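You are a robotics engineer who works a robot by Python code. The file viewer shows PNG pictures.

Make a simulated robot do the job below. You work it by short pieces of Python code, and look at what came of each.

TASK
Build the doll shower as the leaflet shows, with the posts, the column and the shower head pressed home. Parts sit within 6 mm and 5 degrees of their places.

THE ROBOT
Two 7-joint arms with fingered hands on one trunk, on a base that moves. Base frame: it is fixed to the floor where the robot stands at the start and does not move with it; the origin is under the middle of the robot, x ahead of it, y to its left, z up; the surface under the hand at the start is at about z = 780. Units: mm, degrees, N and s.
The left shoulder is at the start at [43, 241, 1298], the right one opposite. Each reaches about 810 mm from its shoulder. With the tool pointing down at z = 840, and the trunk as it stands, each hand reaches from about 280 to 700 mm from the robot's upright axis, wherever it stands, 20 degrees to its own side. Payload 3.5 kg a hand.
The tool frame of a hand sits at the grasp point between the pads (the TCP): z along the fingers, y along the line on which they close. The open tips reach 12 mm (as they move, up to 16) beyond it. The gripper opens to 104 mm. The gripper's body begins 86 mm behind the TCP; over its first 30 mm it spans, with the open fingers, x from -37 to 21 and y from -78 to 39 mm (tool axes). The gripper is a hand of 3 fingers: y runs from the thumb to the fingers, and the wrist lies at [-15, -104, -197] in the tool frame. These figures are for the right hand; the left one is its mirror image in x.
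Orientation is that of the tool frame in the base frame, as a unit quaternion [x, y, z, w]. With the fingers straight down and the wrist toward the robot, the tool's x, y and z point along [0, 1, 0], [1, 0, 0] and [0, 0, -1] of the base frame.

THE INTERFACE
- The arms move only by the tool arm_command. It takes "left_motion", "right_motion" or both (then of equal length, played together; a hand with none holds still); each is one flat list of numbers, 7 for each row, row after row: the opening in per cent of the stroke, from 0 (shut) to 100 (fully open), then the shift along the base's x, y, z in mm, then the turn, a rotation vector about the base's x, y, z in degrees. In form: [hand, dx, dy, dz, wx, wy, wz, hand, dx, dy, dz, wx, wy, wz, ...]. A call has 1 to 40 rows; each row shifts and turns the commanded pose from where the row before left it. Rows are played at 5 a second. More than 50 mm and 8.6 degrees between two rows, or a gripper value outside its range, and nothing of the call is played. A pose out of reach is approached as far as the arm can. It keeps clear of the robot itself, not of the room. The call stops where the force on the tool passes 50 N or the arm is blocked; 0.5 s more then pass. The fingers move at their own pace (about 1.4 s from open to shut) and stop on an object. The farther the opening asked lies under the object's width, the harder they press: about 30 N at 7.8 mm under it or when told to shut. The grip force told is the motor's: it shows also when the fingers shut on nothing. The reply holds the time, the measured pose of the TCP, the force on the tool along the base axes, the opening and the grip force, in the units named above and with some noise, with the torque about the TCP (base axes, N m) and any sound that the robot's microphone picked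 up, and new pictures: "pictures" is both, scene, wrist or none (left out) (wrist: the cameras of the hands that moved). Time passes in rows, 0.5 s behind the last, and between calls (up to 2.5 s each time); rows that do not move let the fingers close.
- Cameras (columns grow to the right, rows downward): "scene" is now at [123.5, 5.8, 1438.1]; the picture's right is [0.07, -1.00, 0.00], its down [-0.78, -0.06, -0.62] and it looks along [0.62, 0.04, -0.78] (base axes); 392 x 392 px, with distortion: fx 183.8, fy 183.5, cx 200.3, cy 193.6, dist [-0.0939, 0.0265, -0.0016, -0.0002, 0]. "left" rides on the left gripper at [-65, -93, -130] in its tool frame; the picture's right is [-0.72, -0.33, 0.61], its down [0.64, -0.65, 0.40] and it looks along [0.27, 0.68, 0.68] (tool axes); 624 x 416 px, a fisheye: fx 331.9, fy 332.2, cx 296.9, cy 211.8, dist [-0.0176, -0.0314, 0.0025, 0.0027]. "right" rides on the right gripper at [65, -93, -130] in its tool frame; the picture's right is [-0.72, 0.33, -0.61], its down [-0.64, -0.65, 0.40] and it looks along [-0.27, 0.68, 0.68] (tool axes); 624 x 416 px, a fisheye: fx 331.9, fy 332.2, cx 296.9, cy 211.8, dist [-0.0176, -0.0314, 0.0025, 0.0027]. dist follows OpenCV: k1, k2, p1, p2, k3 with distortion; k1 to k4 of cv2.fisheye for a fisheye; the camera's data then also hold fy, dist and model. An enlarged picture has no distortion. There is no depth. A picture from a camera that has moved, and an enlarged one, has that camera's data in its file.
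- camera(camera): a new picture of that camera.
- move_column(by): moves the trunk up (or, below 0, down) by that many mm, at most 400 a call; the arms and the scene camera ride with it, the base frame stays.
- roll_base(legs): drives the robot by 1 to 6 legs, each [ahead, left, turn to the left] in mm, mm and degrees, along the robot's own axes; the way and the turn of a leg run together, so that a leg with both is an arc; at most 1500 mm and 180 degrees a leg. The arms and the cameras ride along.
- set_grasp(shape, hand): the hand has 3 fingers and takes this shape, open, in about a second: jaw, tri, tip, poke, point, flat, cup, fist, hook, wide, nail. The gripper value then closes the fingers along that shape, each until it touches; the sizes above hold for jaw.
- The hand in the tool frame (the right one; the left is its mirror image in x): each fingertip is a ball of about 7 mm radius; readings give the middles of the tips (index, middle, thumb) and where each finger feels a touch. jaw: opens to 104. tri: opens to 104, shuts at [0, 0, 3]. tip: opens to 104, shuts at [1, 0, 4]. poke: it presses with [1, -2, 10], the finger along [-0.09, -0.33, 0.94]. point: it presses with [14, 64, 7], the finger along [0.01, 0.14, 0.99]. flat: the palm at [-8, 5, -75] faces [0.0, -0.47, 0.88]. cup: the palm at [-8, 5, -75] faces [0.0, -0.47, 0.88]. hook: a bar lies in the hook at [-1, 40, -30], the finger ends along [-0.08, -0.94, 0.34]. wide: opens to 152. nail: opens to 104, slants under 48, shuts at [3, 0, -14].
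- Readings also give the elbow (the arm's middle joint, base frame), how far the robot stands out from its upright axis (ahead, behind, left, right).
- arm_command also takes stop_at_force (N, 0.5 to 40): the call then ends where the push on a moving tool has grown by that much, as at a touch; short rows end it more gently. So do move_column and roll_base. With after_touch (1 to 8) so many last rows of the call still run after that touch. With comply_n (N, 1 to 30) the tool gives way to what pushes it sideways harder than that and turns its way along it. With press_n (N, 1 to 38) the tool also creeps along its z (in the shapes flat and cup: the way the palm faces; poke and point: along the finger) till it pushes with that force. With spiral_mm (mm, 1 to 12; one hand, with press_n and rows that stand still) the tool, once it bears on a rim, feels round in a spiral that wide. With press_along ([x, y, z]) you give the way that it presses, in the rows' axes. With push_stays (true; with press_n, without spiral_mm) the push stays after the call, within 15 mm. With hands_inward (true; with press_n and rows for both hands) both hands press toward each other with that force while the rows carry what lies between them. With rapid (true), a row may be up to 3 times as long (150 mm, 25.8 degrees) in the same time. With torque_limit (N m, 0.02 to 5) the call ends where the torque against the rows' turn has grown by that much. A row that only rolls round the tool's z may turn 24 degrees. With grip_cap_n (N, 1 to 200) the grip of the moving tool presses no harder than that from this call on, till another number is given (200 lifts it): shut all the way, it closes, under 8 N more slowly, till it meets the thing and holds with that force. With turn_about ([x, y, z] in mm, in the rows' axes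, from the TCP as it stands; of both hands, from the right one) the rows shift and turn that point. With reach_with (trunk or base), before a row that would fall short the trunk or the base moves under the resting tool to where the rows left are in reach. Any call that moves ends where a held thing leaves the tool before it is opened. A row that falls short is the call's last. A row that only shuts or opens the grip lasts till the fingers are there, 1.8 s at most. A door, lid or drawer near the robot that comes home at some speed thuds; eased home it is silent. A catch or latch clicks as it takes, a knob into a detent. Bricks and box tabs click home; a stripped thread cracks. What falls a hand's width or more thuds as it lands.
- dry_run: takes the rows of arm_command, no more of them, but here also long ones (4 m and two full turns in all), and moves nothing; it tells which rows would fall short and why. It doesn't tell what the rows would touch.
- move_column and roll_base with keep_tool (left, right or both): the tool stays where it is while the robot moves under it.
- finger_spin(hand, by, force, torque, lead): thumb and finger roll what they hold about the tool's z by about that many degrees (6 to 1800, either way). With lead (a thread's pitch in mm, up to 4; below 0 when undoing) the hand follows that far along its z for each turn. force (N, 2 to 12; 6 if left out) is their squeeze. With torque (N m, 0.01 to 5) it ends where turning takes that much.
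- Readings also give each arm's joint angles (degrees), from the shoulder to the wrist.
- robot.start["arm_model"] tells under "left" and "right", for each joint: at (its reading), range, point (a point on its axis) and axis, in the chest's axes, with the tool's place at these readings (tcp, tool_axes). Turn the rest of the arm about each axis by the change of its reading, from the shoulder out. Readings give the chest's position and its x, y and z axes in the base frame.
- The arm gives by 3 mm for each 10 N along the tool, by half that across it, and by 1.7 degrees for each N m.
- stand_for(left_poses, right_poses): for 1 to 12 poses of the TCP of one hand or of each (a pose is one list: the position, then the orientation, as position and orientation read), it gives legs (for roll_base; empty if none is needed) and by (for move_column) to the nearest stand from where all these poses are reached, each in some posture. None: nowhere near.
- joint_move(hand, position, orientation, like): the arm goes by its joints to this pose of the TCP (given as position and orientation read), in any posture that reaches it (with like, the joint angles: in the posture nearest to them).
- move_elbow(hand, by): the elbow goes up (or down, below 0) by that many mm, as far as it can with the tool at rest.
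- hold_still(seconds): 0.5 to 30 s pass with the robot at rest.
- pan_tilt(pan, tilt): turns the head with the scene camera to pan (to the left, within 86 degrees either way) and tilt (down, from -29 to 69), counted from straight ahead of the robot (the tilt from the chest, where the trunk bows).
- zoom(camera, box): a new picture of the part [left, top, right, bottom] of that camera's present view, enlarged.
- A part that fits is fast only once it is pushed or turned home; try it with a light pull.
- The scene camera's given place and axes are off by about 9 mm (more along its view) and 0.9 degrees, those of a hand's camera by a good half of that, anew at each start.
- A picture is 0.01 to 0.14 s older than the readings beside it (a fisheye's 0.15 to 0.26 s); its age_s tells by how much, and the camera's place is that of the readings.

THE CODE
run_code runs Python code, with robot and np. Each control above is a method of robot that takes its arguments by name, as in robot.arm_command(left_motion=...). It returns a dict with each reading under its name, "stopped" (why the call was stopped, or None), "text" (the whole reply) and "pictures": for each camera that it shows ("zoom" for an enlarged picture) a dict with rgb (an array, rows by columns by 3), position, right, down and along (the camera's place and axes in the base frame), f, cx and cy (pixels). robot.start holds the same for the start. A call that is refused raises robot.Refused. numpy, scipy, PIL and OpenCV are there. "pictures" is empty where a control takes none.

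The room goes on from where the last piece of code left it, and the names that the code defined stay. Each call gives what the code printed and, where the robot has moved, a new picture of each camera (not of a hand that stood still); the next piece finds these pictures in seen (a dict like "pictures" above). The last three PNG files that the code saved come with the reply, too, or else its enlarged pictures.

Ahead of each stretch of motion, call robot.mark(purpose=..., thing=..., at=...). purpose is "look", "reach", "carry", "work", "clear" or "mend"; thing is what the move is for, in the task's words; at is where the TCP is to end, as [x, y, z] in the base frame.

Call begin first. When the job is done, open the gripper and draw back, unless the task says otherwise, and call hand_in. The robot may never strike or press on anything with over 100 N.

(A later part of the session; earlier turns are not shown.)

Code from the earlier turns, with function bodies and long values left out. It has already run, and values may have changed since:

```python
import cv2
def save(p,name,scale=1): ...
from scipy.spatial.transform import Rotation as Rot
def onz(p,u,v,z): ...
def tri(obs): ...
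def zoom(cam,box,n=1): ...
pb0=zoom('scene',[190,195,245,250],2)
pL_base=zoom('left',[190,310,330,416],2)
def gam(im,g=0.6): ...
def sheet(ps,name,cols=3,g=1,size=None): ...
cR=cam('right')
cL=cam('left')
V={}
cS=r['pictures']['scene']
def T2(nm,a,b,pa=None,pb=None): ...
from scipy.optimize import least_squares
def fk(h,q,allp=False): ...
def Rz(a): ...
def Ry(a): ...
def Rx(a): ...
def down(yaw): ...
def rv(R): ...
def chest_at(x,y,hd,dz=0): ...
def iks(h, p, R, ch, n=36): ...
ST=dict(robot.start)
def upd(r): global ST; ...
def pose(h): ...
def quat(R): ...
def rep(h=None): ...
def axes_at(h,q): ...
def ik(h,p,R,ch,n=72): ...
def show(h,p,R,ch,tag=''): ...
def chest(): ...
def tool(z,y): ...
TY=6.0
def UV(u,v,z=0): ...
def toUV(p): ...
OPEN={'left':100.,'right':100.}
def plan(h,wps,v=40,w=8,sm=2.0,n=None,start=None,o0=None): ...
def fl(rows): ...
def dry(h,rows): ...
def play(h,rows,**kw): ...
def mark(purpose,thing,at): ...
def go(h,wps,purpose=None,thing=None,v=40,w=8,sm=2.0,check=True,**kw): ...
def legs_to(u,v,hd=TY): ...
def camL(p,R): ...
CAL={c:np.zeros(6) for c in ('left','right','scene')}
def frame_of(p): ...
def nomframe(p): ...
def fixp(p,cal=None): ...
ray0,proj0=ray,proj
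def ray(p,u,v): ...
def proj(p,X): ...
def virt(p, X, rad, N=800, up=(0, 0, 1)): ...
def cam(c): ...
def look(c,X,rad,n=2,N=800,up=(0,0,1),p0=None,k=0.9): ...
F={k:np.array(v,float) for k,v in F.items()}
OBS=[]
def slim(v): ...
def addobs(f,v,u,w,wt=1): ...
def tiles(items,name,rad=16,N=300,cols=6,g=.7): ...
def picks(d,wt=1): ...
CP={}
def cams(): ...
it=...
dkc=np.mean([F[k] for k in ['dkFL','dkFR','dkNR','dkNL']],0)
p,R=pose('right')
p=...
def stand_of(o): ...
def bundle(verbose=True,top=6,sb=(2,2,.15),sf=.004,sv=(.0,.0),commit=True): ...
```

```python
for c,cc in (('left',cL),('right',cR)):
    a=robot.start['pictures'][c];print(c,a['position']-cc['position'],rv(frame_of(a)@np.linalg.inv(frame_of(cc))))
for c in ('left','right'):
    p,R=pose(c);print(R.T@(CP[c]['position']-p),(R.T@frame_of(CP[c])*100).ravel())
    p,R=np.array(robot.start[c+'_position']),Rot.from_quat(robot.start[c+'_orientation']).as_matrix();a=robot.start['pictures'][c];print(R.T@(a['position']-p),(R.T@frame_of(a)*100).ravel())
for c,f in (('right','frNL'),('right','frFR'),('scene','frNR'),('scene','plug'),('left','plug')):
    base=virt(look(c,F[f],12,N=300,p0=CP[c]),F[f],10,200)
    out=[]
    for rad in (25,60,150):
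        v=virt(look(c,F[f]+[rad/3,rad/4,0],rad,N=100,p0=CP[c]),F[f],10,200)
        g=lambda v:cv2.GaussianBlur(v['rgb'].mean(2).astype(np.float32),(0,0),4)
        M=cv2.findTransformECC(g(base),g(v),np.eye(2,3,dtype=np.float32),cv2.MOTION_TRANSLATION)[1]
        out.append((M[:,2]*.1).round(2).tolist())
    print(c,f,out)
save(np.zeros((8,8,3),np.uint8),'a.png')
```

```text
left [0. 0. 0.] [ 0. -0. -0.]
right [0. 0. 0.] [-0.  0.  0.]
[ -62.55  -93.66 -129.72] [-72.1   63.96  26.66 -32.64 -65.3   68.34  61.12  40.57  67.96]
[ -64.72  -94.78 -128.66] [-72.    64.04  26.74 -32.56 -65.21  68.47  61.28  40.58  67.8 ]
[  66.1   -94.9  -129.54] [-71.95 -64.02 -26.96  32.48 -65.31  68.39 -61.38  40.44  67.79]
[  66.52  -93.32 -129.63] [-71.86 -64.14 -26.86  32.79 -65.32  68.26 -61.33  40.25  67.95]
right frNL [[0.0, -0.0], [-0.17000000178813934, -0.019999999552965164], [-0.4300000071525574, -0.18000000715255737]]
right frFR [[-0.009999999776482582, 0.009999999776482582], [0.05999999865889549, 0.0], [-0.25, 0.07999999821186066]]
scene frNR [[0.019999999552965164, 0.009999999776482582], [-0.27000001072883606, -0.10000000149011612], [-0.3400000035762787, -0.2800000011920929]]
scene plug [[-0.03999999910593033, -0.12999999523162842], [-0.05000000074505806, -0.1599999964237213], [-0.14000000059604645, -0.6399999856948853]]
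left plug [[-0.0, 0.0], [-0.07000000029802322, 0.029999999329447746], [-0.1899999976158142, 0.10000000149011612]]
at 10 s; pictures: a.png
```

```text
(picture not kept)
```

```python
import copy
OBS_raw=copy.deepcopy(OBS)
MOUNT={'left':(np.array([-65,-93,-130.]),np.array([[-.7205,.6400,.2670],[-.3260,-.6525,.6840],[.6120,.4057,.6788]])),'right':(np.array([65,-93,-130.]),np.array([[-.7195,-.6405,-.2686],[.3262,-.6528,.6837],[-.6130,.4040,.6788]]))}
known={'left':[np.array(robot.start['left_position']),np.array([412.8,218.1,1040.5]),np.array([412.4,218.3,891.4])],'right':[np.array(robot.start['right_position']),np.array([593.4,-620.1,1069.1]),np.array([592.7,-620.5,922.9])]}
for o in OBS:
    c=o[1]['cam']
    if c=='scene': continue
    Rt=o[1]['nomR']@np.linalg.inv(MOUNT[c][1]);t=o[1]['position']-Rt@MOUNT[c][0]
    k=min(known[c],key=lambda q:np.linalg.norm(q-t));o[1]['position']=k+Rt@MOUNT[c][0]
bundle(sb=(.01,.01,.001),sf=1e-5)
bundle(sb=(3,3,.3),sf=1e-5)
for sh in (-.5,.5):
  for c,f in (('right','frNL'),('scene','plug')):
    def vv(X,rad):
        s=look(c,X,rad,N=50,p0=CP[c])['src'];s=dict(s);s['cx']+=sh;s['cy']+=sh;return virt(s,F[f],10,200)
    base=vv(F[f],12);v=vv(F[f]+[50,37,0],150)
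    print(sh,c,cv2.findTransformECC(g(base),g(v),np.eye(2,3,dtype=np.float32),cv2.MOTION_TRANSLATION)[1][:,2]*.1)
save(np.zeros((8,8,3),np.uint8),'a.png')
```

```text
left [-0.41 -0.58  0.19  4.35  1.08 -5.24 -0.  ] +- [0.1  0.14 0.07 1.54 1.13 1.52 0.  ] rms 0.33
right [-0.19 -0.34  0.36 -0.31 -6.3  -3.12  0.  ] +- [0.05 0.06 0.06 0.85 1.24 1.19 0.  ] rms 0.53
scene [-0.08  0.58 -0.5  -9.53 -5.73 12.94 -0.  ] +- [0.08 0.07 0.05 1.6  1.36 1.12 0.  ] rms 0.54
B [-0.  0.  0.  0. -0. -0.] cost 57.632341324475625 [('dkFR', 'right', 1.2), ('dkNR', 'right', 1.2), ('frFR', 'scene', 1.16), ('soap', 'right', 1.13), ('b1R', 'right', 1.02), ('t1R', 'scene', 1.01)]
{'dkFL': [569.4, -636.8, 793.4], 'dkFR': [533.6, -729.8, 795.2], 'frNR': [594.4, -778.6, 801.7], 'frNL': [594.5, -635.8, 799.9], 'plug': [474.4, -90.5, 799.2], 'soap': [799.7, -78.0, 793.6]}
left [-0.38 -0.52  0.18  3.17  0.57 -4.5  -0.  ] +- [0.12 0.16 0.08 2.02 1.28 1.71 0.  ] rms 0.31
right [-0.17 -0.3   0.36  0.42 -6.95 -2.87  0.  ] +- [0.08 0.08 0.08 1.11 1.49 1.22 0.  ] rms 0.53
scene [ -0.05   0.6   -0.5  -10.15  -6.34  12.57  -0.  ] +- [0.09 0.09 0.07 1.76 1.58 1.2  0.  ] rms 0.54
B [-0.    0.   -0.    0.23 -0.64  0.02] cost 57.101248159413856 [('dkNR', 'right', 1.27), ('dkFR', 'right', 1.23), ('b1R', 'right', 1.09), ('frFR', 'scene', 1.09), ('t1R', 'scene', 1.01), ('soap', 'right', 1.0)]
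{'dkFL': [570.8, -638.1, 793.5], 'dkFR': [534.9, -731.2, 795.3], 'frNR': [595.9, -780.1, 802.0], 'frNL': [595.9, -637.1, 800.1], 'plug': [475.8, -90.7, 798.6], 'soap': [801.6, -78.3, 793.2]}
-0.5 right [ 0.25 -0.13]
-0.5 scene [-0.09 -0.06]
0.5 right [-1.32 -0.3 ]
0.5 scene [-0.28 -1.31]
at 10 s; pictures: a.png
```

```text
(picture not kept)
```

```python
OBS[:]=copy.deepcopy(OBS_raw)
def zoom(cam,box,n=1):
    ps=[robot.zoom(camera=cam,box=[float(x) for x in box])['pictures']['zoom'] for i in range(n)]
    p=dict(ps[0]); p['rgb']=np.mean([q['rgb'].astype(float) for q in ps],0).round().astype(np.uint8)
    p['cx']-=.5;p['cy']-=.5;p['cam']=cam
    return p
OB=[]   # feature, camera, view key, nominal frame, nominal place, direction in camera axes, weight
def vkey(p): return (p['cam'],)+tuple(np.round(nomframe(p)[1],1))+tuple(np.round(nomframe(p)[0][:,2],3))
for f,v,u,w,wt in OBS:
    d=np.linalg.solve(v['nomR'],ray0(v,u,w)[1]);d=d/d[2];c=v['cam'];fs=None
    if wt<1: fs=V['rack2',c[0]]['src']['f']
    elif v['stand']==0:
        if c=='right': fs=V['rack','r']['src']['f'] if f[:2] in('fr','dk') else V['plug','r']['src']['f']
        if c=='left': fs=pL_base['f'] if f[0]=='h' else V['plug','l']['src']['f']
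        if c=='scene': fs=pb0['f'] if f[0]=='h' else V['tray','s']['src']['f']
    if fs: d[:2]+=.5/fs
    OB.append((f,c,vkey(v),v['nomR'],np.array(v['position']),d/np.linalg.norm(d),wt))
def addobs(f,v,u,w,wt=1):
    Rn,pn=nomframe(v);d=np.linalg.solve(Rn,ray0(v,u,w)[1]);OB.append((f,v['cam'],vkey(v),Rn,pn,d/np.linalg.norm(d),wt))
VC={}
def fixp(p,cal=None):
    c=p.get('cam')
    if c is None or p.get('fixed'): return p
    x=CAL[c][:6]+VC.get(vkey(p),0);Rn,pn=nomframe(p)
    dR=Rn@cv2.Rodrigues(np.radians(x[:3]))[0]@np.linalg.inv(Rn)
    q=dict(p);q['position']=pn+Rn@x[3:];q['fixed']=True
    for k in ('right','down','along'): q[k]=dR@np.array(p[k])
    return q
from scipy.sparse import lil_matrix
PRI=[]
def bundle(sv=(.05,.6),top=5,verbose=True,commit=True):
    cnt={}
    for o in OB: cnt[o[0]]=cnt.get(o[0],0)+1
    names=sorted(n for n in cnt if cnt[n]>1);cs=['left','right','scene'];ob=[o for o in OB if o[0] in names];keys=sorted({o[2] for o in ob})
    ci=np.array([cs.index(o[1]) for o in ob]);fi=np.array([names.index(o[0]) for o in ob]);vi=np.array([keys.index(o[2]) for o in ob])
    Rn=np.array([o[3] for o in ob]);pn=np.array([o[4] for o in ob]);dc=np.array([o[5] for o in ob]);wt=np.array([o[6] for o in ob]);nX=3*len(names)
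    def res(x):
        C=x[:18].reshape(3,6)[ci]+x[18+nX:].reshape(-1,6)[vi];X=x[18:18+nX].reshape(-1,3)
        d=np.einsum('nij,nj->ni',Rn,Rot.from_rotvec(np.radians(C[:,:3])).apply(dc));d/=np.linalg.norm(d,axis=1)[:,None]
        w=X[fi]-pn-np.einsum('nij,nj->ni',Rn,C[:,3:]);return np.cross(w,d),np.linalg.norm(w,axis=1)
    def f(x):
        e,D=res(x);X=dict(zip(names,x[18:18+nX].reshape(-1,3)))
        return np.r_[(e*(wt/(.1+D*.0002))[:,None]).ravel(),(x[:18].reshape(3,6)/np.array([[.35]*3+[3.5]*3]*2+[[.6]*3+[6]*3])).ravel(),(x[18+nX:].reshape(-1,6)/np.repeat(sv,3)).ravel(),np.concatenate([np.zeros(0)]+[np.ravel(g(X)) for g in PRI])]
    x0=np.r_[np.concatenate([CAL[c][:6] for c in cs]),np.concatenate([F[n] for n in names]),np.concatenate([VC.get(k,np.zeros(6)) for k in keys])]
    s=least_squares(f,x0,loss='soft_l1',f_scale=2.5,max_nfev=25)
    H=s.jac.T@s.jac;sd=np.sqrt(np.diag(np.linalg.pinv(H)));e=np.linalg.norm(res(s.x)[0],axis=1)
    if commit:
        for i,c in enumerate(cs): CAL[c]=s.x[6*i:6*i+6]
        for i,n in enumerate(names): F[n]=s.x[18+3*i:21+3*i]
        for i,k in enumerate(keys): VC[k]=s.x[18+nX+6*i:24+nX+6*i]
    bundle.sd={n:sd[18+3*i:21+3*i] for i,n in enumerate(names)}
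    if verbose:
        for i,c in enumerate(cs): print(c,s.x[6*i:6*i+6],'+-',sd[6*i:6*i+6],'rms %.2f'%np.sqrt(np.mean(e[ci==i]**2)))
    print('cost %.1f'%s.cost,'evid %.1f'%(s.cost+.5*np.linalg.slogdet(H)[1]+len(keys)*3*np.log(sv[0]*sv[1])),[(ob[i][0],ob[i][1],float(round(e[i],2))) for i in np.argsort(-e)[:top]])
for sv in [(.001,.01),(.001,.7),(.001,1.5),(.07,.01),(.15,.01),(.07,.7),(.15,1.5)]:
    print(sv,end=' ');bundle(sv,verbose=False,commit=False,top=2)
bundle((.07,.7))
for k in VC: print(k[:4],VC[k])
for n in ['dkFL','dkFR','dkNR','dkNL','plug','frNR','frNL','frFR','soap']: print(n,toUV(F[n]),bundle.sd.get(n))
```

```text
(0.001, 0.01) cost 167.7 evid 308.5 [('soap', 'right', 2.46), ('t1R', 'scene', 1.69)]
(0.001, 0.7) cost 43.5 evid 207.3 [('dkFR', 'scene', 0.98), ('b2R', 'scene', 0.81)]
(0.001, 1.5) cost 33.8 evid 209.6 [('dkFR', 'scene', 0.99), ('b2R', 'scene', 0.78)]
(0.07, 0.01) cost 70.5 evid 233.7 [('t1R', 'right', 1.0), ('b2R', 'right', 0.94)]
(0.15, 0.01) cost 58.5 evid 235.1 [('dkFR', 'scene', 0.88), ('b2R', 'scene', 0.85)]
(0.07, 0.7) cost 39.2 evid 211.0 [('dkFR', 'scene', 0.97), ('b2R', 'scene', 0.75)]
(0.15, 1.5) cost 30.1 evid 219.6 [('dkFR', 'scene', 0.96), ('b2R', 'scene', 0.73)]
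left [-0.39 -0.09  0.13  0.17  0.99 -5.86] +- [0.11 0.13 0.1  1.65 1.33 2.14] rms 0.09
right [-0.02 -0.3   0.67  0.62 -1.13 -3.99] +- [0.11 0.13 0.12 1.69 1.93 1.77] rms 0.20
scene [-0.24  0.55 -0.3  -7.31 -5.65 11.95] +- [0.13 0.1  0.1  2.05 2.06 1.68] rms 0.30
cost 39.2 evid 211.0 [('dkFR', 'scene', 0.97), ('b2R', 'scene', 0.75), ('gR', 'scene', 0.63), ('t1R', 'right', 0.6), ('b2R', 'right', 0.59)]
('left', np.float64(278.5), np.float64(269.8), np.float64(985.9)) [ 0.02  0.01 -0.02  0.03 -0.24 -0.04]
('left', np.float64(280.2), np.float64(269.8), np.float64(1135.2)) [-0.02  0.    0.01 -0.03  0.38 -0.56]
('left', np.float64(358.0), np.float64(74.9), np.float64(1195.2)) [-0.01 -0.01  0.02  0.01 -0.1   0.38]
('right', np.float64(396.9), np.float64(-156.8), np.float64(1244.7)) [ 0.01  0.01  0.02  0.22 -0.09 -0.1 ]
('right', np.float64(397.0), np.float64(-156.8), np.float64(1244.7)) [-0.02  0.01  0.02 -0.08  0.07  0.18]
('right', np.float64(516.2), np.float64(-533.4), np.float64(1052.2)) [ 0.05 -0.08  0.01 -0.4  -0.28  1.58]
('right', np.float64(517.7), np.float64(-533.1), np.float64(1199.8)) [-0.04  0.04 -0.03  0.28  0.25 -2.29]
('scene', np.float64(101.3), np.float64(72.4), np.float64(1456.1)) [-0.02  0.01 -0.    0.02  0.15 -0.07]
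('scene', np.float64(119.3), np.float64(-36.9), np.float64(1443.3)) [ 0.03 -0.01  0.04 -0.36 -0.24  0.07]
('scene', np.float64(219.7), np.float64(-141.1), np.float64(1443.4)) [ 0.01  0.   -0.01 -0.07 -0.19  0.26]
('scene', np.float64(269.9), np.float64(-135.4), np.float64(1293.5)) [-0.02  0.01 -0.03  0.32  0.2  -0.13]
dkFL [ 564.91 -636.63  792.82] [2.39 1.57 1.76]
dkFR [ 529.17 -729.41  794.05] [2.38 1.73 1.85]
dkNR [ 471.81 -707.86  794.13] [2.29 1.67 1.84]
dkNL [ 506.96 -614.7   794.03] [2.39 1.56 4.04]
plug [472.7  -90.73 797.96] [2.2  0.97 1.52]
frNR [ 590.33 -779.36  799.48] [2.49 1.88 1.91]
frNL [ 589.9  -635.67  799.5 ] [2.42 1.58 1.76]
frFR [ 734.11 -778.89  798.77] [2.75 1.93 1.94]
soap [798.71 -78.97 792.35] [2.81 1.06 1.43]
at 10 s; pictures: none, as the robot has not moved
```

```python
bundle((.02,1.0),verbose=False)
c4=np.array([F[k] for k in ['dkFL','dkFR','dkNR','dkNL']]);dkc=c4.mean(0)
lng=(c4[0]-c4[1]+c4[3]-c4[2])/2;sh=(c4[0]-c4[3]+c4[1]-c4[2])/2
print(dkc,np.linalg.norm(lng),np.linalg.norm(sh));yaw=np.degrees(np.arctan2(lng[1],lng[0]))-90;print(yaw)
Rg=down(yaw);G=dkc+Rg@[7,1.5,0];G[2]=dkc[2]+3
def pct(w): return w/104*100
go('right',[(G+[0,0,22],Rg,pct(71))],'reach','duckboard',v=30);rep('right')
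cams()
def tips(h='right'):
    p,R=pose(h);return np.array(ST[h+'_fingertips'])@R.T+p
def ov(v,pts=(),balls=(),lines=(),g=.7,col=(255,0,0)):
    im=gam(v['rgb'],g).copy();S=16
    I=lambda q:(int(round(q[0]*S)),int(round(q[1]*S)))
    for X in pts: cv2.circle(im,I(proj(v,X)[0]),2*S,col,-1,cv2.LINE_AA,4)
    for X,r in balls: cv2.circle(im,I(proj(v,X)[0]),int(S*r*v['f']/np.linalg.norm(X-fixp(v)['position'])),(0,255,0),1,cv2.LINE_AA,4)
    for L in lines:
        q=proj(v,L)
        for a,b in zip(q[:-1],q[1:]): cv2.line(im,I(a),I(b),col,1,cv2.LINE_AA,4)
    return im
vs=[look(c,G+[0,0,10],75,N=800,p0=CP[c]) for c in ('right','scene')]
sheet([ov(v,balls=[(t,7) for t in tips()],lines=[c4[[0,1,2,3,0]]]) for v in vs],'a.png',2)
```

```text
cost 37.3 evid 207.4 [('dkFR', 'scene', 0.98), ('b2R', 'scene', 0.77), ('t1R', 'right', 0.72), ('gR', 'scene', 0.71), ('b1R', 'right', 0.68)]
[ 586.1  -614.25  793.36] 99.58189731927824 61.80047200284111
-14.816437228247779
right [ 588.6 -607.1  815.4] z [ 0.  0. -1.] y [ 0.97 -0.26  0.  ] w 70.9 gf 0.0 F [-0.1, 0.6, -0.9] M [-0.02, 0.0, 0.0] q [-1.2, 45.7, 25.9, 105.5, 39.6, -72.1, 14.8] el [213.4, -574.7, 945.2]
base [96.7, -117.0, 6.0] chest [160.0, -110.0, 1151.2] stopped None
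right_fingertips: [[7.5, 41.9, 3.6], [-11.9, 42.0, 4.3], [-0.3, -42.1, 3.0]]
right joints allow a turn about the tool's z of: [80.0, -140.0]
at 12 s; pictures: scene, right, a.png
```

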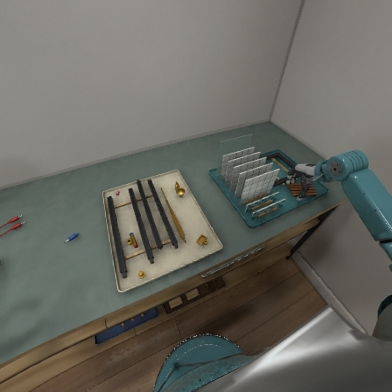

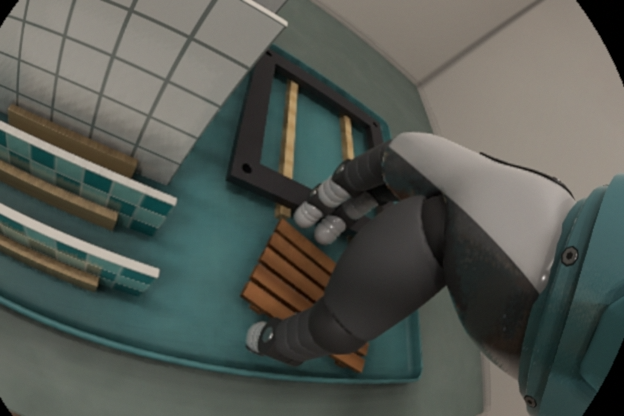

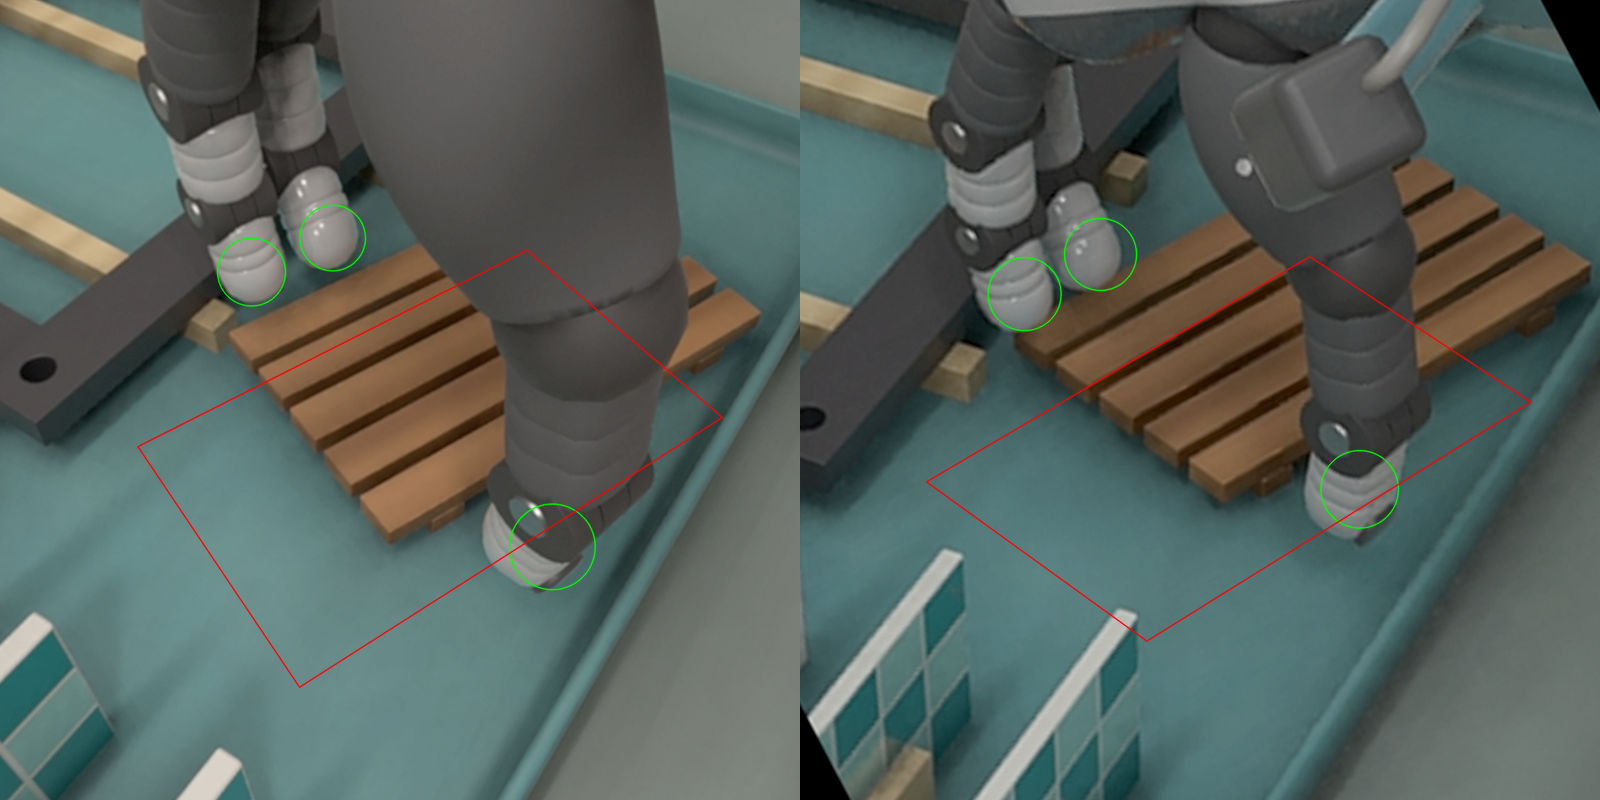

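```python
print(ST['text'])
vr,vs_=vs
for nm,a,b in [('FL',(229,333),(214,338)),('NL',(389,526),(421,483)),('NR',(760,313),(790,262)),('frNL',(38,369),(12,418))]:
    X,e=tri([(vr,*a),(vs_,*b)]);print(nm,X,toUV(X),e,toUV(onz(vr,*a,793.4)),toUV(onz(vs_,*b,793.4)))
print(toUV(F['frNL']))
c2=dkc+[15,-25,0]
vs=[look(c,c2,90,N=800,p0=CP[c]) for c in ('right','scene')]
sheet([ov(v,pts=[F['frNL'],F['frNR'],F['b1R'],F['b2R']]) for v in vs],'a.png',2)
```

```text
clock: 12.0
left_position: [412.7, 218.2, 890.9]
left_orientation: [0.407, 0.681, -0.314, 0.522]
left_wrist_force: [0.0, 0.2, -0.3]
left_moment: [-0.02, -0.01, -0.02]
left_grip_width: 31.0
left_finger_force: 0.1
left_shape: jaw
left_fingertips: [[-5.5, 21.7, 4.2], [11.5, 21.8, 3.2], [0.3, -24.2, 2.6]]
left_joint angles: [-28.6, 14.6, 37.9, 126.5, 100.8, -53.2, 11.5]
left_elbow: [-16.0, 207.5, 908.9]
right_position: [588.6, -607.1, 815.4]
right_orientation: [0.793, 0.609, 0.0, 0.0]
right_wrist_force: [-0.1, 0.6, -0.9]
right_moment: [-0.02, 0.0, 0.0]
right_grip_width: 70.9
right_finger_force: 0.0
right_shape: jaw
right_fingertips: [[7.5, 41.9, 3.6], [-11.9, 42.0, 4.3], [-0.3, -42.1, 3.0]]
right_joint angles: [-1.2, 45.7, 25.9, 105.5, 39.6, -72.1, 14.8]
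right_elbow: [213.4, -574.7, 945.2]
right joints allow a turn about the tool's z of: [80.0, -140.0]
trunk travel left (down, up): [-243.0, 511.0]
robot x, y, heading: [96.7, -117.0, 6.0]
stands out: [504.0, 240.0, 500.0, 584.0]
chest position: [160.0, -110.0, 1151.2]
chest axes: [[0.9791, 0.1032, -0.1752], [-0.1048, 0.9945, 0.0], [0.1743, 0.0183, 0.9845]]
head pan, tilt: [-25.0, 48.1]
FL [ 621.81 -595.37  814.07] [ 556.17 -657.1   814.07] [1.3262114634539062, 1.3262114634537157] [ 569.7  -669.68  793.4 ] [ 570.27 -680.03  793.4 ]
NL [ 568.27 -581.2   815.68] [ 504.41 -637.42  815.68] [0.5537733990960472, 0.5537733990960605] [ 513.13 -648.81  793.4 ] [ 514.93 -659.93  793.4 ]
NR [ 550.19 -685.69  799.53] [ 475.5  -739.44  799.53] [4.072865973666575, 4.072865973666698] [ 476.77 -740.29  793.4 ] [ 478.49 -752.99  793.4 ]
frNL [ 653.   -570.87  799.64] [ 589.75 -636.    799.64] [0.5354676565543749, 0.5354676565541647] [ 596.06 -639.16  793.4 ] [ 593.26 -641.54  793.4 ]
[ 590.46 -635.74  798.83]
at 12 s; pictures: a.png
```

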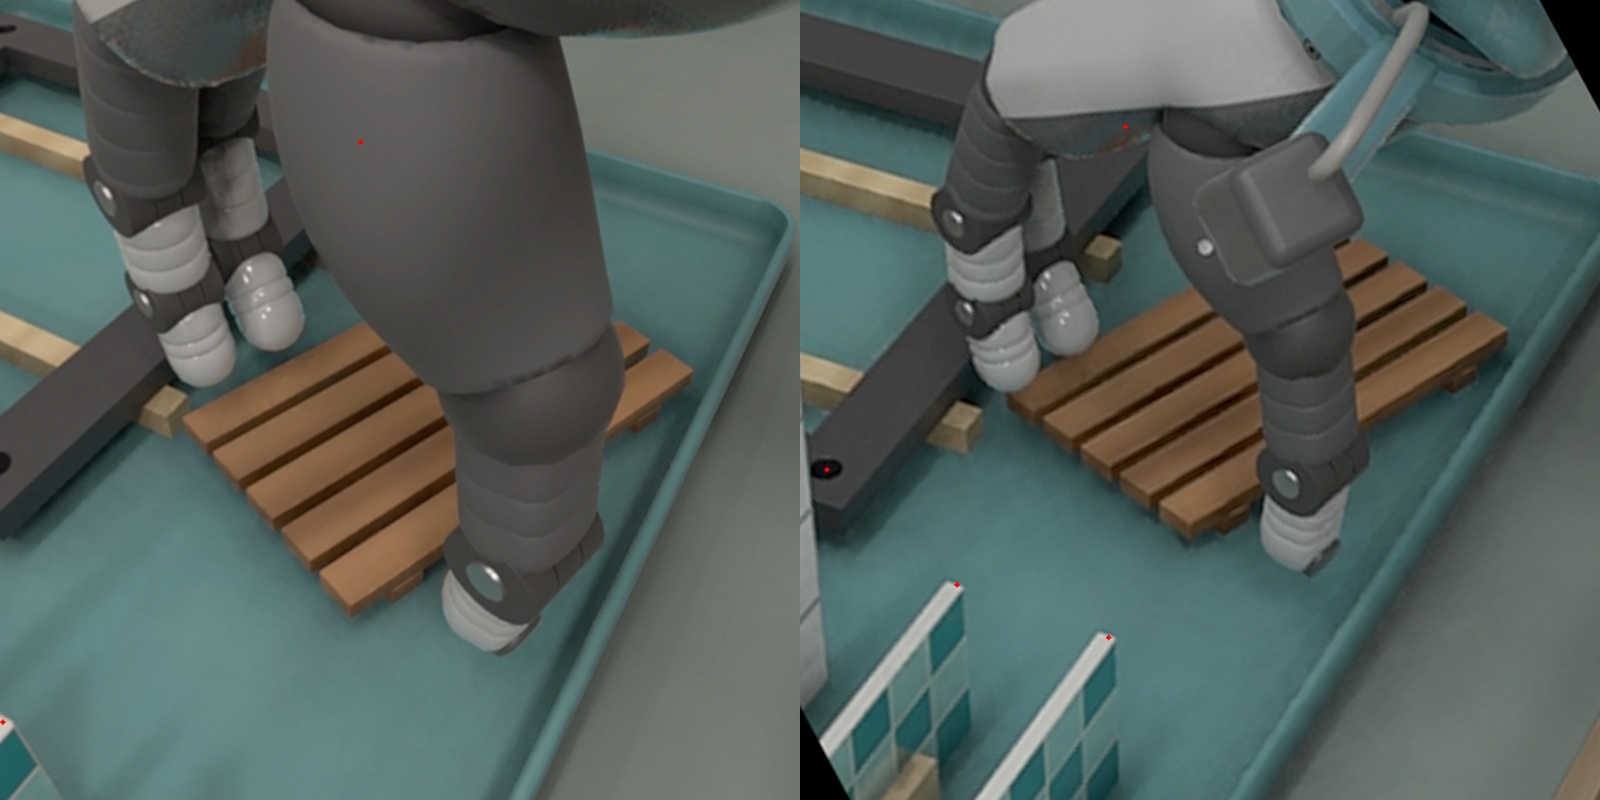

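```python
upd(robot.hold_still(seconds=1));rep('right')
cams()
vs=[look(c,c2,90,N=800,p0=CP[c]) for c in ('right','scene')]
sheet([ov(v,pts=[F['frNL'],F['frNR'],F['b1R'],F['b2R']]) for v in vs],'a.png',2)
```

```text
right [ 588.5 -607.2  815.7] z [ 0.  0. -1.] y [ 0.97 -0.26  0.  ] w 72.0 gf 0.0 F [0.1, 0.7, -0.3] M [0.02, -0.01, 0.0] q [-1.2, 45.7, 25.9, 105.5, 39.7, -72.1, 14.8] el [213.4, -574.7, 945.2]
base [96.7, -117.0, 6.0] chest [159.9, -110.0, 1151.2] stopped None
left_mean force: [-0.12, -0.11, 0.11]
right_mean force: [0.27, -0.03, -0.27]
right_fingertips: [[5.4, 41.7, 4.5], [-10.2, 43.6, 4.1], [0.1, -43.2, 3.2]]
at 13 s; pictures: scene, a.png
```

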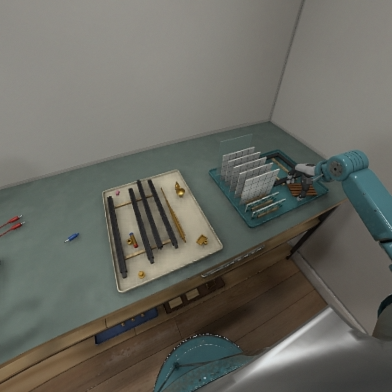

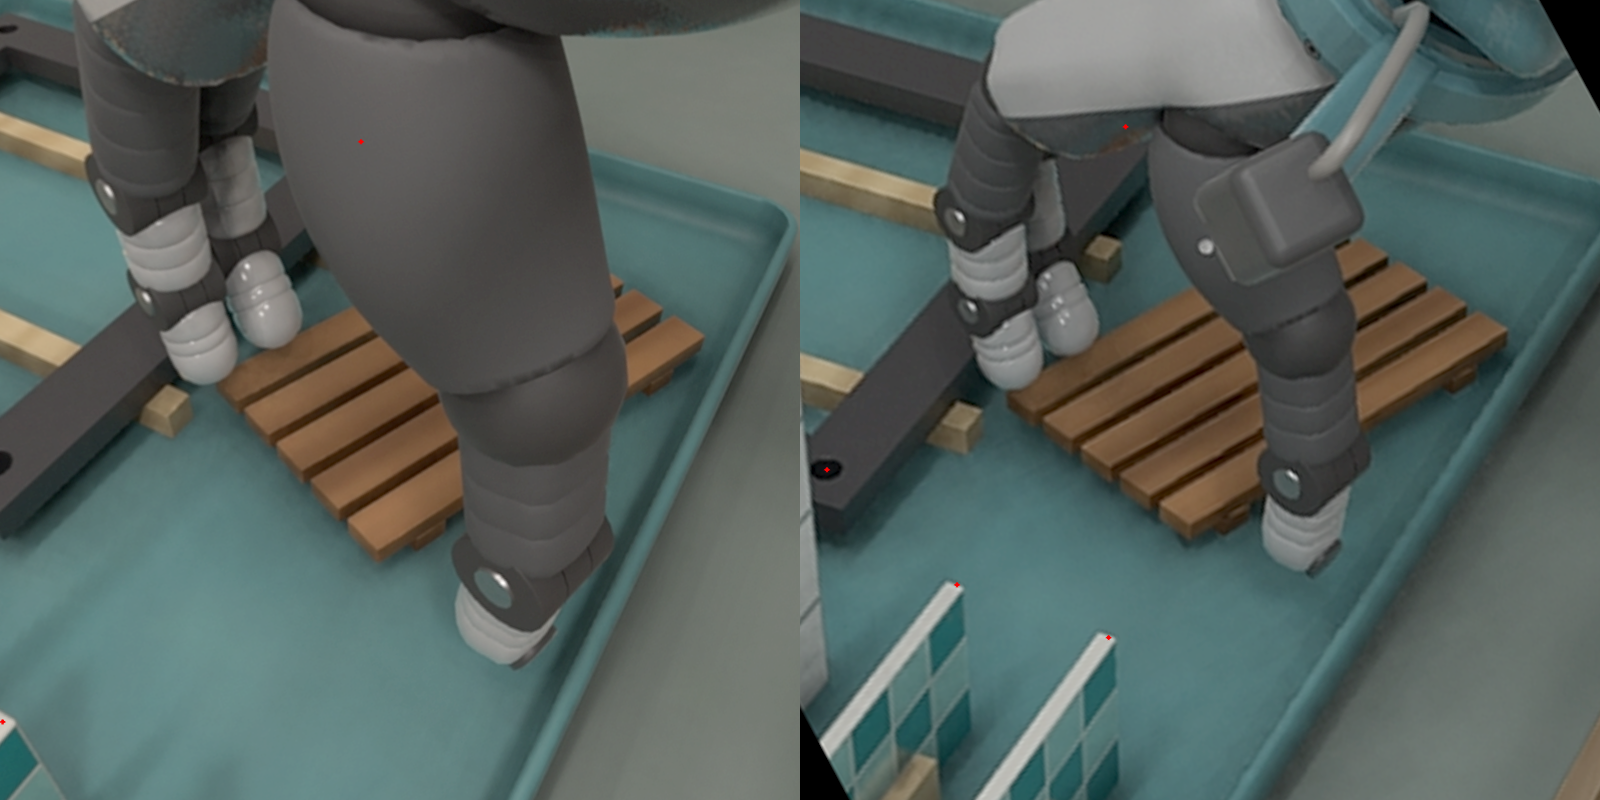

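```python
vr,vs_=vs
Q={}
for nm,a,b in [('FL',(218,381),(205,397)),('NL',(378,545),(390,519)),('NR',(704,339),(708,332))]:
    X,e=tri([(vr,*a),(vs_,*b)]);Q[nm]=onz(vr,*a,793.4);print(nm,toUV(X),e,toUV(onz(vr,*a,793.4)),toUV(onz(vs_,*b,793.4)))
lng=Q['NL']-Q['NR'];sh=Q['FL']-Q['NL'];yaw=np.degrees(np.arctan2(lng[1],lng[0]))-90;print(np.linalg.norm(lng),np.linalg.norm(sh),yaw,np.degrees(np.arctan2(sh[1],sh[0])))
dkc=(Q['FL']+Q['NR'])/2;print(dkc,toUV(dkc))
print('rim',toUV(onz(vr,640,555,792)),toUV(onz(vr,560,720,792)))
```

```text
FL [ 575.79 -688.76  785.27] [0.09927379346336941, 0.09927379346325847] [ 569.95 -682.87  793.4 ] [ 570.71 -680.12  793.4 ]
NL [ 515.8  -663.24  791.42] [0.2229350152420798, 0.22293501524202017] [ 514.83 -662.1   793.4 ] [ 515.04 -661.22  793.4 ]
NR [ 477.78 -751.83  793.57] [0.24188842723767162, 0.2418884272376075] [ 477.82 -752.41  793.4 ] [ 477.78 -751.66  793.4 ]
97.59968934352905 58.91165786327724 -16.27945883544571 -14.653136418712162
[ 596.03 -658.95  793.4 ] [ 523.89 -717.64  793.4 ]
rim [ 469.59 -686.57  792.  ] [ 469.65 -647.31  792.  ]
at 13 s; pictures: none, as the robot has not moved
```

```python
NL=onz(vr,378,545,791);NR=onz(vr,704,339,791);lng=NL-NR;yaw=np.degrees(np.arctan2(lng[1],lng[0]))-90
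Rg=down(yaw+.6);dkc=(NL+NR)/2+Rg@[0,31,0];print(np.linalg.norm(lng),yaw,dkc)
G=dkc+Rg@[5,1.5,0]
go('right',[([G[0],G[1],811],Rg,pct(73)),([G[0],G[1],802],Rg,pct(73),10)],'reach','duckboard',v=25)
rep('right')
def touch(h,vec,F=3,step=2.5,**kw):
    vec=np.array(vec,float);n=max(1,int(np.ceil(np.linalg.norm(vec)/step)))
    return play(h,[[OPEN[h],*(vec/n),0,0,0]]*n,stop_at_force=F,**kw)
touch('right',[0,0,-12],F=2.5,step=1.5);rep('right')
cams()
vs=[look(c,G,70,N=800,p0=CP[c]) for c in ('right','scene')]
sheet([ov(v,balls=[(t,7) for t in tips()]) for v in vs],'a.png',2)
```

```text
99.11207928485146 -16.27945883544571 [ 598.22 -661.94  791.  ]
right [ 601.7 -657.2  802.4] z [-0.  0. -1.] y [ 0.96 -0.27 -0.  ] w 73.5 gf 0.1 F [-0.6, -0.6, 0.4] M [-0.02, -0.01, 0.0] q [2.3, 48.5, 25.6, 92.4, 44.3, -66.4, 6.7] el [230.0, -581.1, 955.3]
base [96.7, -117.0, 6.0] chest [159.9, -110.0, 1151.2] stopped None
right_fingertips: [[5.4, 43.3, 3.7], [-10.2, 43.6, 4.1], [0.4, -44.5, 3.5]]
right joints allow a turn about the tool's z of: [150.0, -80.0]
STOPPED: stopped in row 7 (right hand): the force on the tool changed by as much as was asked; the commanded pose now lies on the row's line, as far along as the tool got
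right [ 601.6 -656.9  797.2] z [-0.  0. -1.] y [ 0.96 -0.27 -0.  ] w 73.2 gf 0.0 F [-0.8, -1.5, 0.1] M [-0.01, -0.02, -0.01] q [2.2, 48.0, 25.3, 92.0, 43.9, -65.6, 6.5] el [226.4, -577.5, 952.4]
base [96.7, -117.0, 6.0] chest [159.9, -109.9, 1151.2] stopped stopped in row 7 (right hand): the force on the tool changed by as much as was asked; the commanded pose now lies on the row's line, as far along as the tool got
right_fingertips: [[5.4, 43.3, 3.7], [-10.2, 43.6, 4.1], [0.4, -44.5, 3.5]]
right_touch: [-, [-9.7, 51.3, 3.9], -]
right joints allow a turn about the tool's z of: [140.0, -80.0]
stopped in row 7 (right hand): the force on the tool changed by as much as was asked; the commanded pose now lies on the row's line, as far along as the tool got
at 16 s; pictures: scene, right, a.png
```

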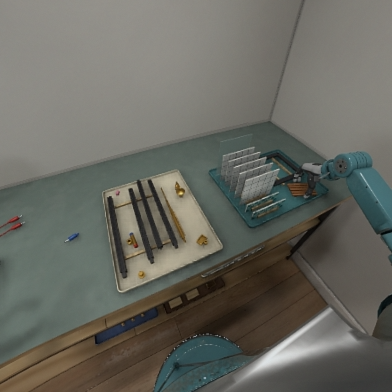

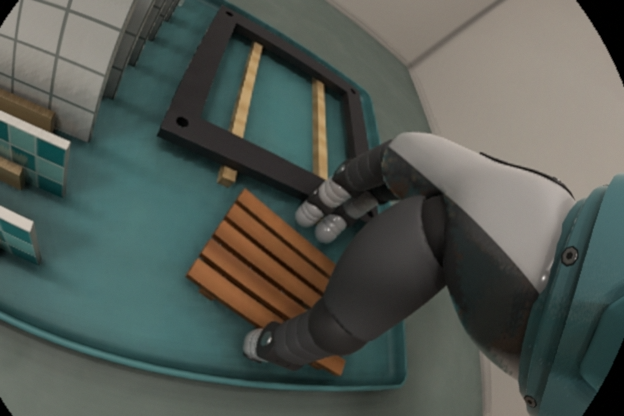

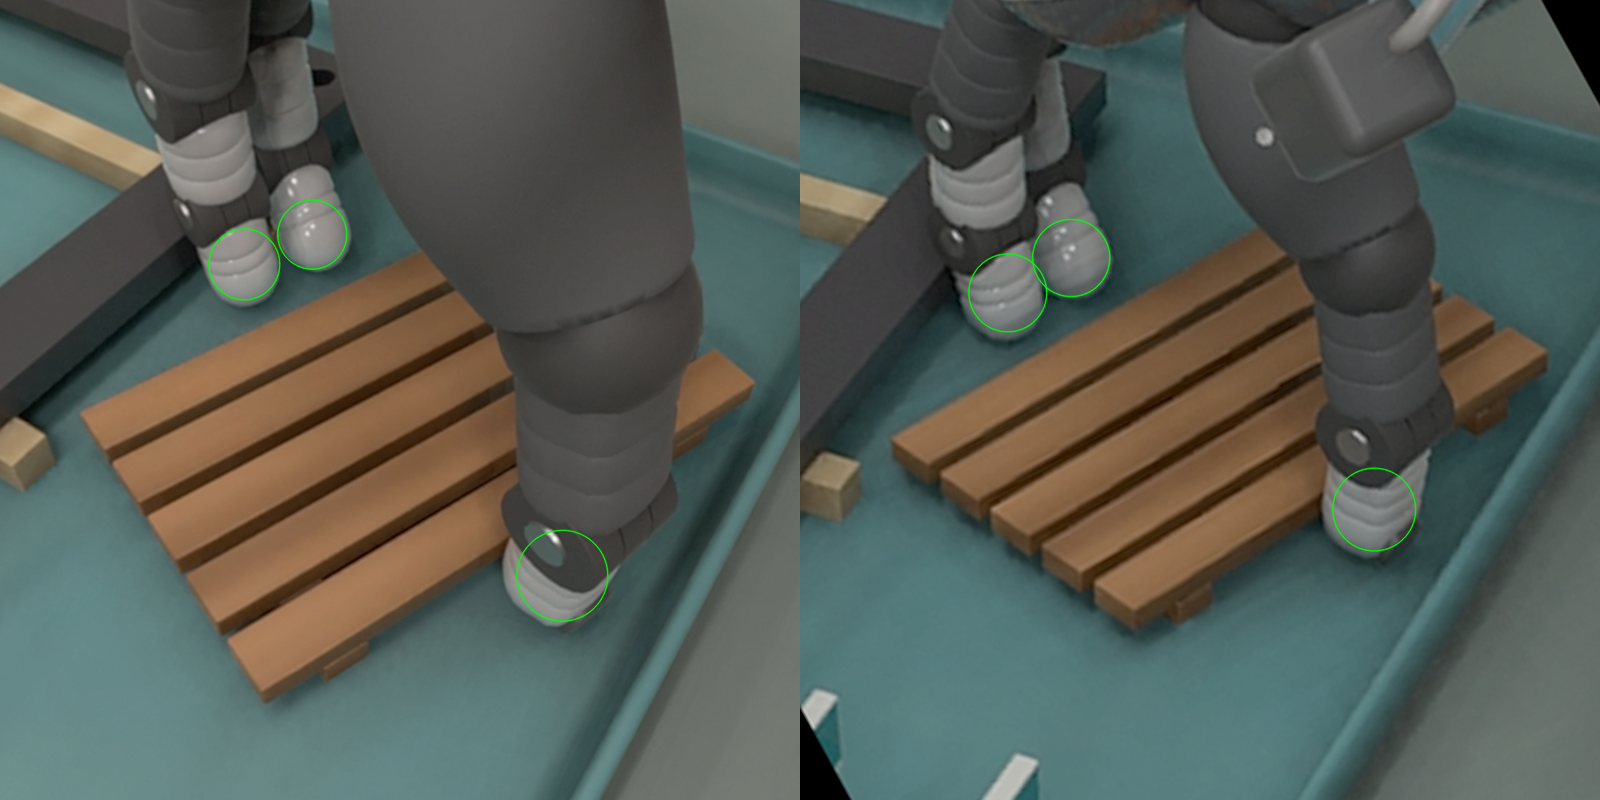

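```python
mark('reach','duckboard',[601,-657,794])
d=Rg@[0,-1,0]
play('right',[[pct(66),*d,0,0,0],[pct(66),0,0,0,0,0,0]]+[[pct(66),0,0,-1,0,0,0]]*5,stop_at_force=2.5);rep('right')
play('right',[[0,0,0,.4,0,0,0],[0,0,0,0,0,0,0]],grip_cap_n=10);rep('right')
```

```text
STOPPED: stopped in row 6 (right hand): the force on the tool changed by as much as was asked; the commanded pose now lies on the row's line, as far along as the tool got
right [ 599.5 -657.5  795.9] z [ 0.  0. -1.] y [ 0.96 -0.27  0.  ] w 65.6 gf 0.0 F [0.8, -0.1, 1.7] M [-0.04, -0.06, 0.04] q [1.7, 47.8, 25.6, 92.4, 43.8, -65.5, 6.6] el [226.7, -576.9, 954.3]
base [96.7, -117.0, 6.0] chest [159.7, -109.8, 1151.2] stopped stopped in row 6 (right hand): the force on the tool changed by as much as was asked; the commanded pose now lies on the row's line, as far along as the tool got
right_fingertips: [[5.6, 39.5, 4.1], [-10.8, 39.6, 4.1], [-0.4, -40.9, 2.1]]
right_touch: [-, [-9.2, 40.3, 13.2], -]
right joints allow a turn about the tool's z of: [150.0, -80.0]
stopped in row 6 (right hand): the force on the tool changed by as much as was asked; the commanded pose now lies on the row's line, as far along as the tool got
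right [ 599.7 -657.5  795.5] z [ 0.  0. -1.] y [ 0.96 -0.27  0.  ] w 57.2 gf 10.1 F [0.5, -0.7, 0.9] M [-0.01, -0.11, 0.0] q [1.8, 47.8, 25.5, 92.3, 43.8, -65.5, 6.6] el [226.7, -576.9, 954.3]
base [96.7, -117.0, 6.0] chest [159.9, -109.9, 1151.2] stopped None
right_fingertips: [[6.9, 37.4, 4.3], [-10.6, 36.7, 3.4], [-0.5, -35.4, 2.7]]
right_touch: [[5.8, 32.4, 4.2], [-10.0, 32.6, 5.8], [-0.1, -30.1, 2.8]]
right joints allow a turn about the tool's z of: [140.0, -80.0]
at 19 s; pictures: scene, right
```

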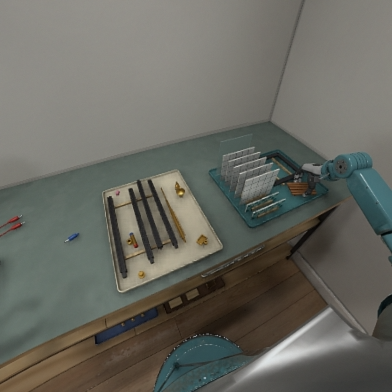

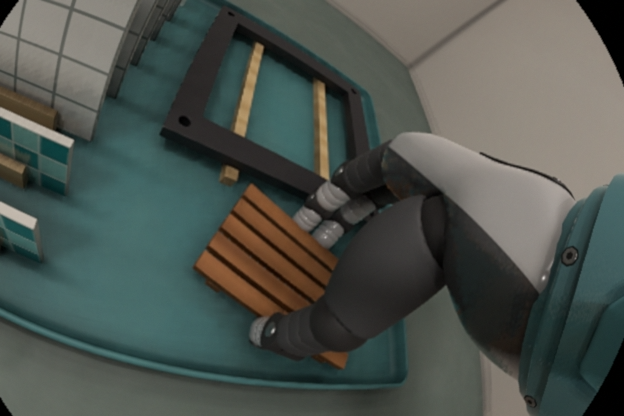

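```python
CH_LOW=(np.array([63.6,0,1151.2]),Ry(10.05))
def chUV(u,v,hd=0,c=CH_LOW): return np.array([u,v,0])+Rz(hd)@c[0],Rz(hd)@c[1]
def hs(az,pit=0): return Rz(az)@Ry(pit)@tool([1,0,0],[0,-1,0])   # right hand, thumb left, camera on top, pitched down by pit
ops={'duck':([578,364,800],down(-1)),'plug pick':([473,-90,795],down(-45)),'plug -90':([630,401,800],down(-90)),'plug +90':([630,401,800],down(90)),
'col pick':([610,-235,790],down(-90)),'col az0':([654,364,880],hs(0)),'col az45':([654,364,880],hs(45)),'col az70':([654,364,880],hs(70)),
'mix pick':([582,-93,789],hs(93,55)),'mix top':([642,364,1040],hs(0,55)),'mix low':([642,364,925],hs(0,55)),
'dish pickA':([495,-280,788],hs(-149.5,75)),'dish A':([640,364,1040],hs(0,75)),'dish pickB':([495,-280,788],hs(30.5,105)),'dish B':([640,364,1040],hs(180,105)),
'head pick':([730,-297,805],hs(-10,60)),'head':([654,364,1030],hs(0,60)),'soap pick':([799,-79,788],hs(45,50)),'soap':([640,364,975],hs(0,45))}
for k,(p,R) in ops.items():
    s=''
    for u,v in [(100,240),(100,280),(100,320),(100,360),(130,280),(130,320)]:
        o=ik('right',p,R,chUV(u,v))
        if o is None: s+='      none     '
        else:
            m=(o['q'][:,5]<0);s+=' %3.0f/%3.0f/%3.0f   '%(o['D'],o['mg'][m].max() if m.any() else -1,o['q'][m][np.argmax(o['mg'][m]),6] if m.any() else 0)
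    print('%-11s'%k,s)
```

```text
duck         480/ 14/ 90    451/ 22/ 90    425/ 29/102    400/ 34/107    433/ 22/100    405/ 27/109   
plug pick    259/  5/ 33    266/  7/ 31    278/ 10/ 29    296/ 14/ 27    243/  2/ 31    257/  5/ 29   
plug -90          none           none           none           none           none           none     
plug +90     569/  9/-51    550/ 19/-46    532/ 27/-44    517/ 35/-45    525/ 24/-36    506/ 32/-35   
col pick     461/ 30/132    473/ 34/126    489/ 37/119    508/ 41/112    448/ 31/129    464/ 36/122   
col az0           none           none      553/  1/-164    526/  1/-169         none      539/  1/-171   
col az45     485/ 18/-153    462/ 22/-148    441/ 23/-149    422/ 22/-150    446/ 19/-153    424/ 18/-154   
col az70     468/ 28/-144    451/ 28/-144    437/ 33/139    427/ 40/132    432/ 27/145    417/ 33/123   
mix pick     428/ 47/ -2    450/ 54/ -7    474/ 61/-13    501/ 56/-21    430/ 48/-11    456/ 55/-14   
mix top           none           none      514/ -1/  0    485/ -1/  0         none      495/ -1/  0   
mix low           none           none      517/ -1/  0    488/  4/-168         none      498/  3/-168   
dish pickA   566/ 17/-139         none           none           none      570/ 16/-146         none     
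dish A            none           none           none      530/  7/159         none      537/  2/163   
dish pickB   375/ 33/102    395/ 37/ 95    418/ 42/ 88    443/ 49/ 84    373/ 32/ 97    397/ 39/ 89   
dish B       502/ 27/-26    482/ 34/-26    465/ 41/-28    451/ 48/-30    456/ 36/-19    438/ 43/-20   
head pick    519/ 41/ 97    534/ 45/ 96    551/ 47/ 99    571/ 33/ 99    509/ 43/ 90    527/ 48/124   
head              none           none      531/  1/171    503/ -1/  0         none      511/ -1/  0   
soap pick    505/ 66/106    515/ 65/106    527/ 60/103    542/ 52/ 91    489/ 67/100    502/ 70/ 99   
soap              none           none      497/  3/-166    467/  9/-161         none      479/  3/-159
at 19 s; pictures: none, as the robot has not moved
```

```python
def rob_uv(): x,y,h=ST['robot x, y, heading'];return toUV([x,y,0])[:2]
def drive(u,v,hd=TY,via=(),**kw):
    x,y,h=ST['robot x, y, heading'];legs=[];P_=np.array([x,y,0.])
    for (uu,vv,hh) in list(via)+[(u,v,hd)]:
        d=Rz(-h)@(UV(uu,vv)-P_);th=hh-h
        legs.append([float(d[0]),float(d[1]),float(th)]);P_=UV(uu,vv);h=hh
    r=upd(robot.roll_base(legs=legs,**kw))
    print('drive ->',rob_uv(),ST['robot x, y, heading'][2],r['stopped']);return r
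def settle(t=.5): return upd(robot.hold_still(seconds=t))
p,R=pose('right');ru,rv_=rob_uv()
tgt=UV(578-100+ru,364-330+rv_,915)
go('right',[(p+[0,0,25],R,0,15),(p+UV(-15,0,150),R),((p+tgt)/2*[1,1,0]+UV(-15,0,950),down(-6)),(tgt,down(5))],'carry','duckboard',v=45);rep('right')
mark('carry','duckboard',UV(578,364,915))
drive(100,330);rep()
```

```text
right [568.3 -33.4 915.2] z [-0. -0. -1.] y [ 1.    0.08 -0.  ] w 55.8 gf 10.0 F [0.5, 0.6, 0.2] M [0.0, -0.03, 0.0] q [86.0, 8.3, -83.0, 106.7, 40.5, -101.8, 91.0] el [496.6, -330.5, 1078.1]
base [96.7, -117.0, 6.0] chest [160.0, -109.9, 1151.2] stopped None
right_fingertips: [[6.0, 36.6, 4.0], [-10.6, 36.4, 3.8], [-0.5, -35.4, 2.7]]
right_touch: [[6.1, 31.5, 3.9], [-10.9, 31.4, 3.6], [-0.3, -30.8, 2.8]]
right joints allow a turn about the tool's z of: [110.0, -180.0]
drive -> [ 98.91 329.77] 5.4 None
left [382.5 678.1 889.6] z [ 0.45 -0.85 -0.26] y [ 0.88  0.47 -0.  ] w 31.0 gf 0.2 F [0.5, 0.3, 0.3] M [-0.02, 0.06, 0.01] q [-28.5, 14.6, 37.9, 126.5, 100.8, -53.2, 11.5] el [-48.4, 666.9, 911.6]
right [537.4 425.6 916.8] z [ 0.  0. -1.] y [1.   0.08 0.  ] w 55.8 gf 10.2 F [-0.5, -0.8, -0.2] M [-0.01, 0.0, 0.02] q [85.9, 8.4, -82.9, 106.9, 40.4, -101.7, 91.0] el [465.9, 126.6, 1075.5]
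base [63.9, 338.3, 5.4] chest [127.7, 349.7, 1152.1] stopped None
left_fingertips: [[-5.5, 21.7, 4.2], [11.5, 21.8, 3.2], [0.3, -24.2, 2.6]]
right_fingertips: [[6.0, 36.6, 4.0], [-10.6, 36.4, 3.8], [-0.5, -35.4, 2.7]]
right_touch: [[6.6, 30.8, 4.5], [-11.2, 30.2, 3.9], [0.0, -31.4, 3.2]]
at 27 s; pictures: scene, right, left
```

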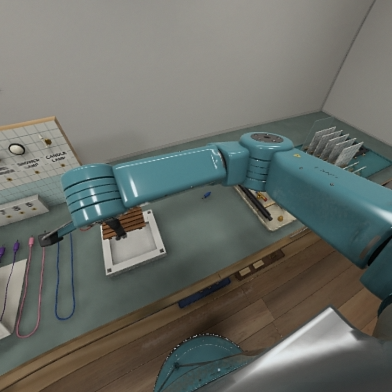

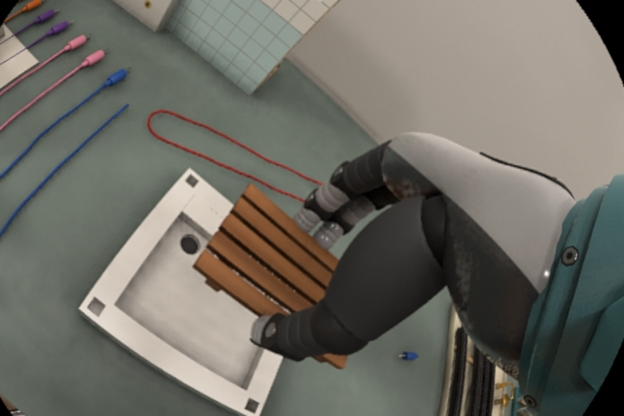

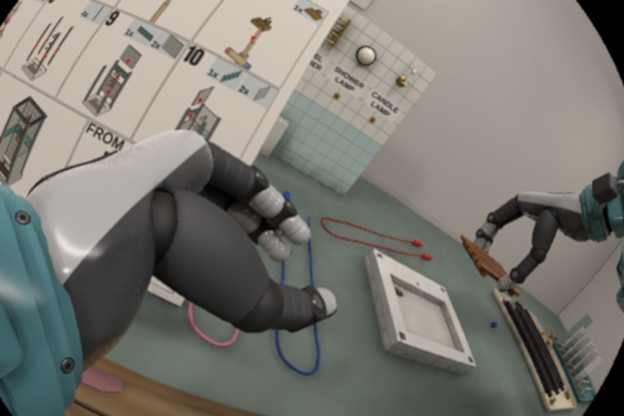

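```python
mark('look','shower tray',pose('right')[0])
upd(robot.pan_tilt(pan=5,tilt=42));cams()
Bc=UV(604,364,798)
vs=[look(c,Bc,115,N=900,p0=CP[c]) for c in ('right','scene','left')]
for i,v in enumerate(vs): save(ov(v,pts=[F[k] for k in ['hBL','hFL','hFR','hBR','hC']],g=1),f'v{i}.png')
```

```text
at 28 s; pictures: scene, v0.png, v1.png, v2.png
```

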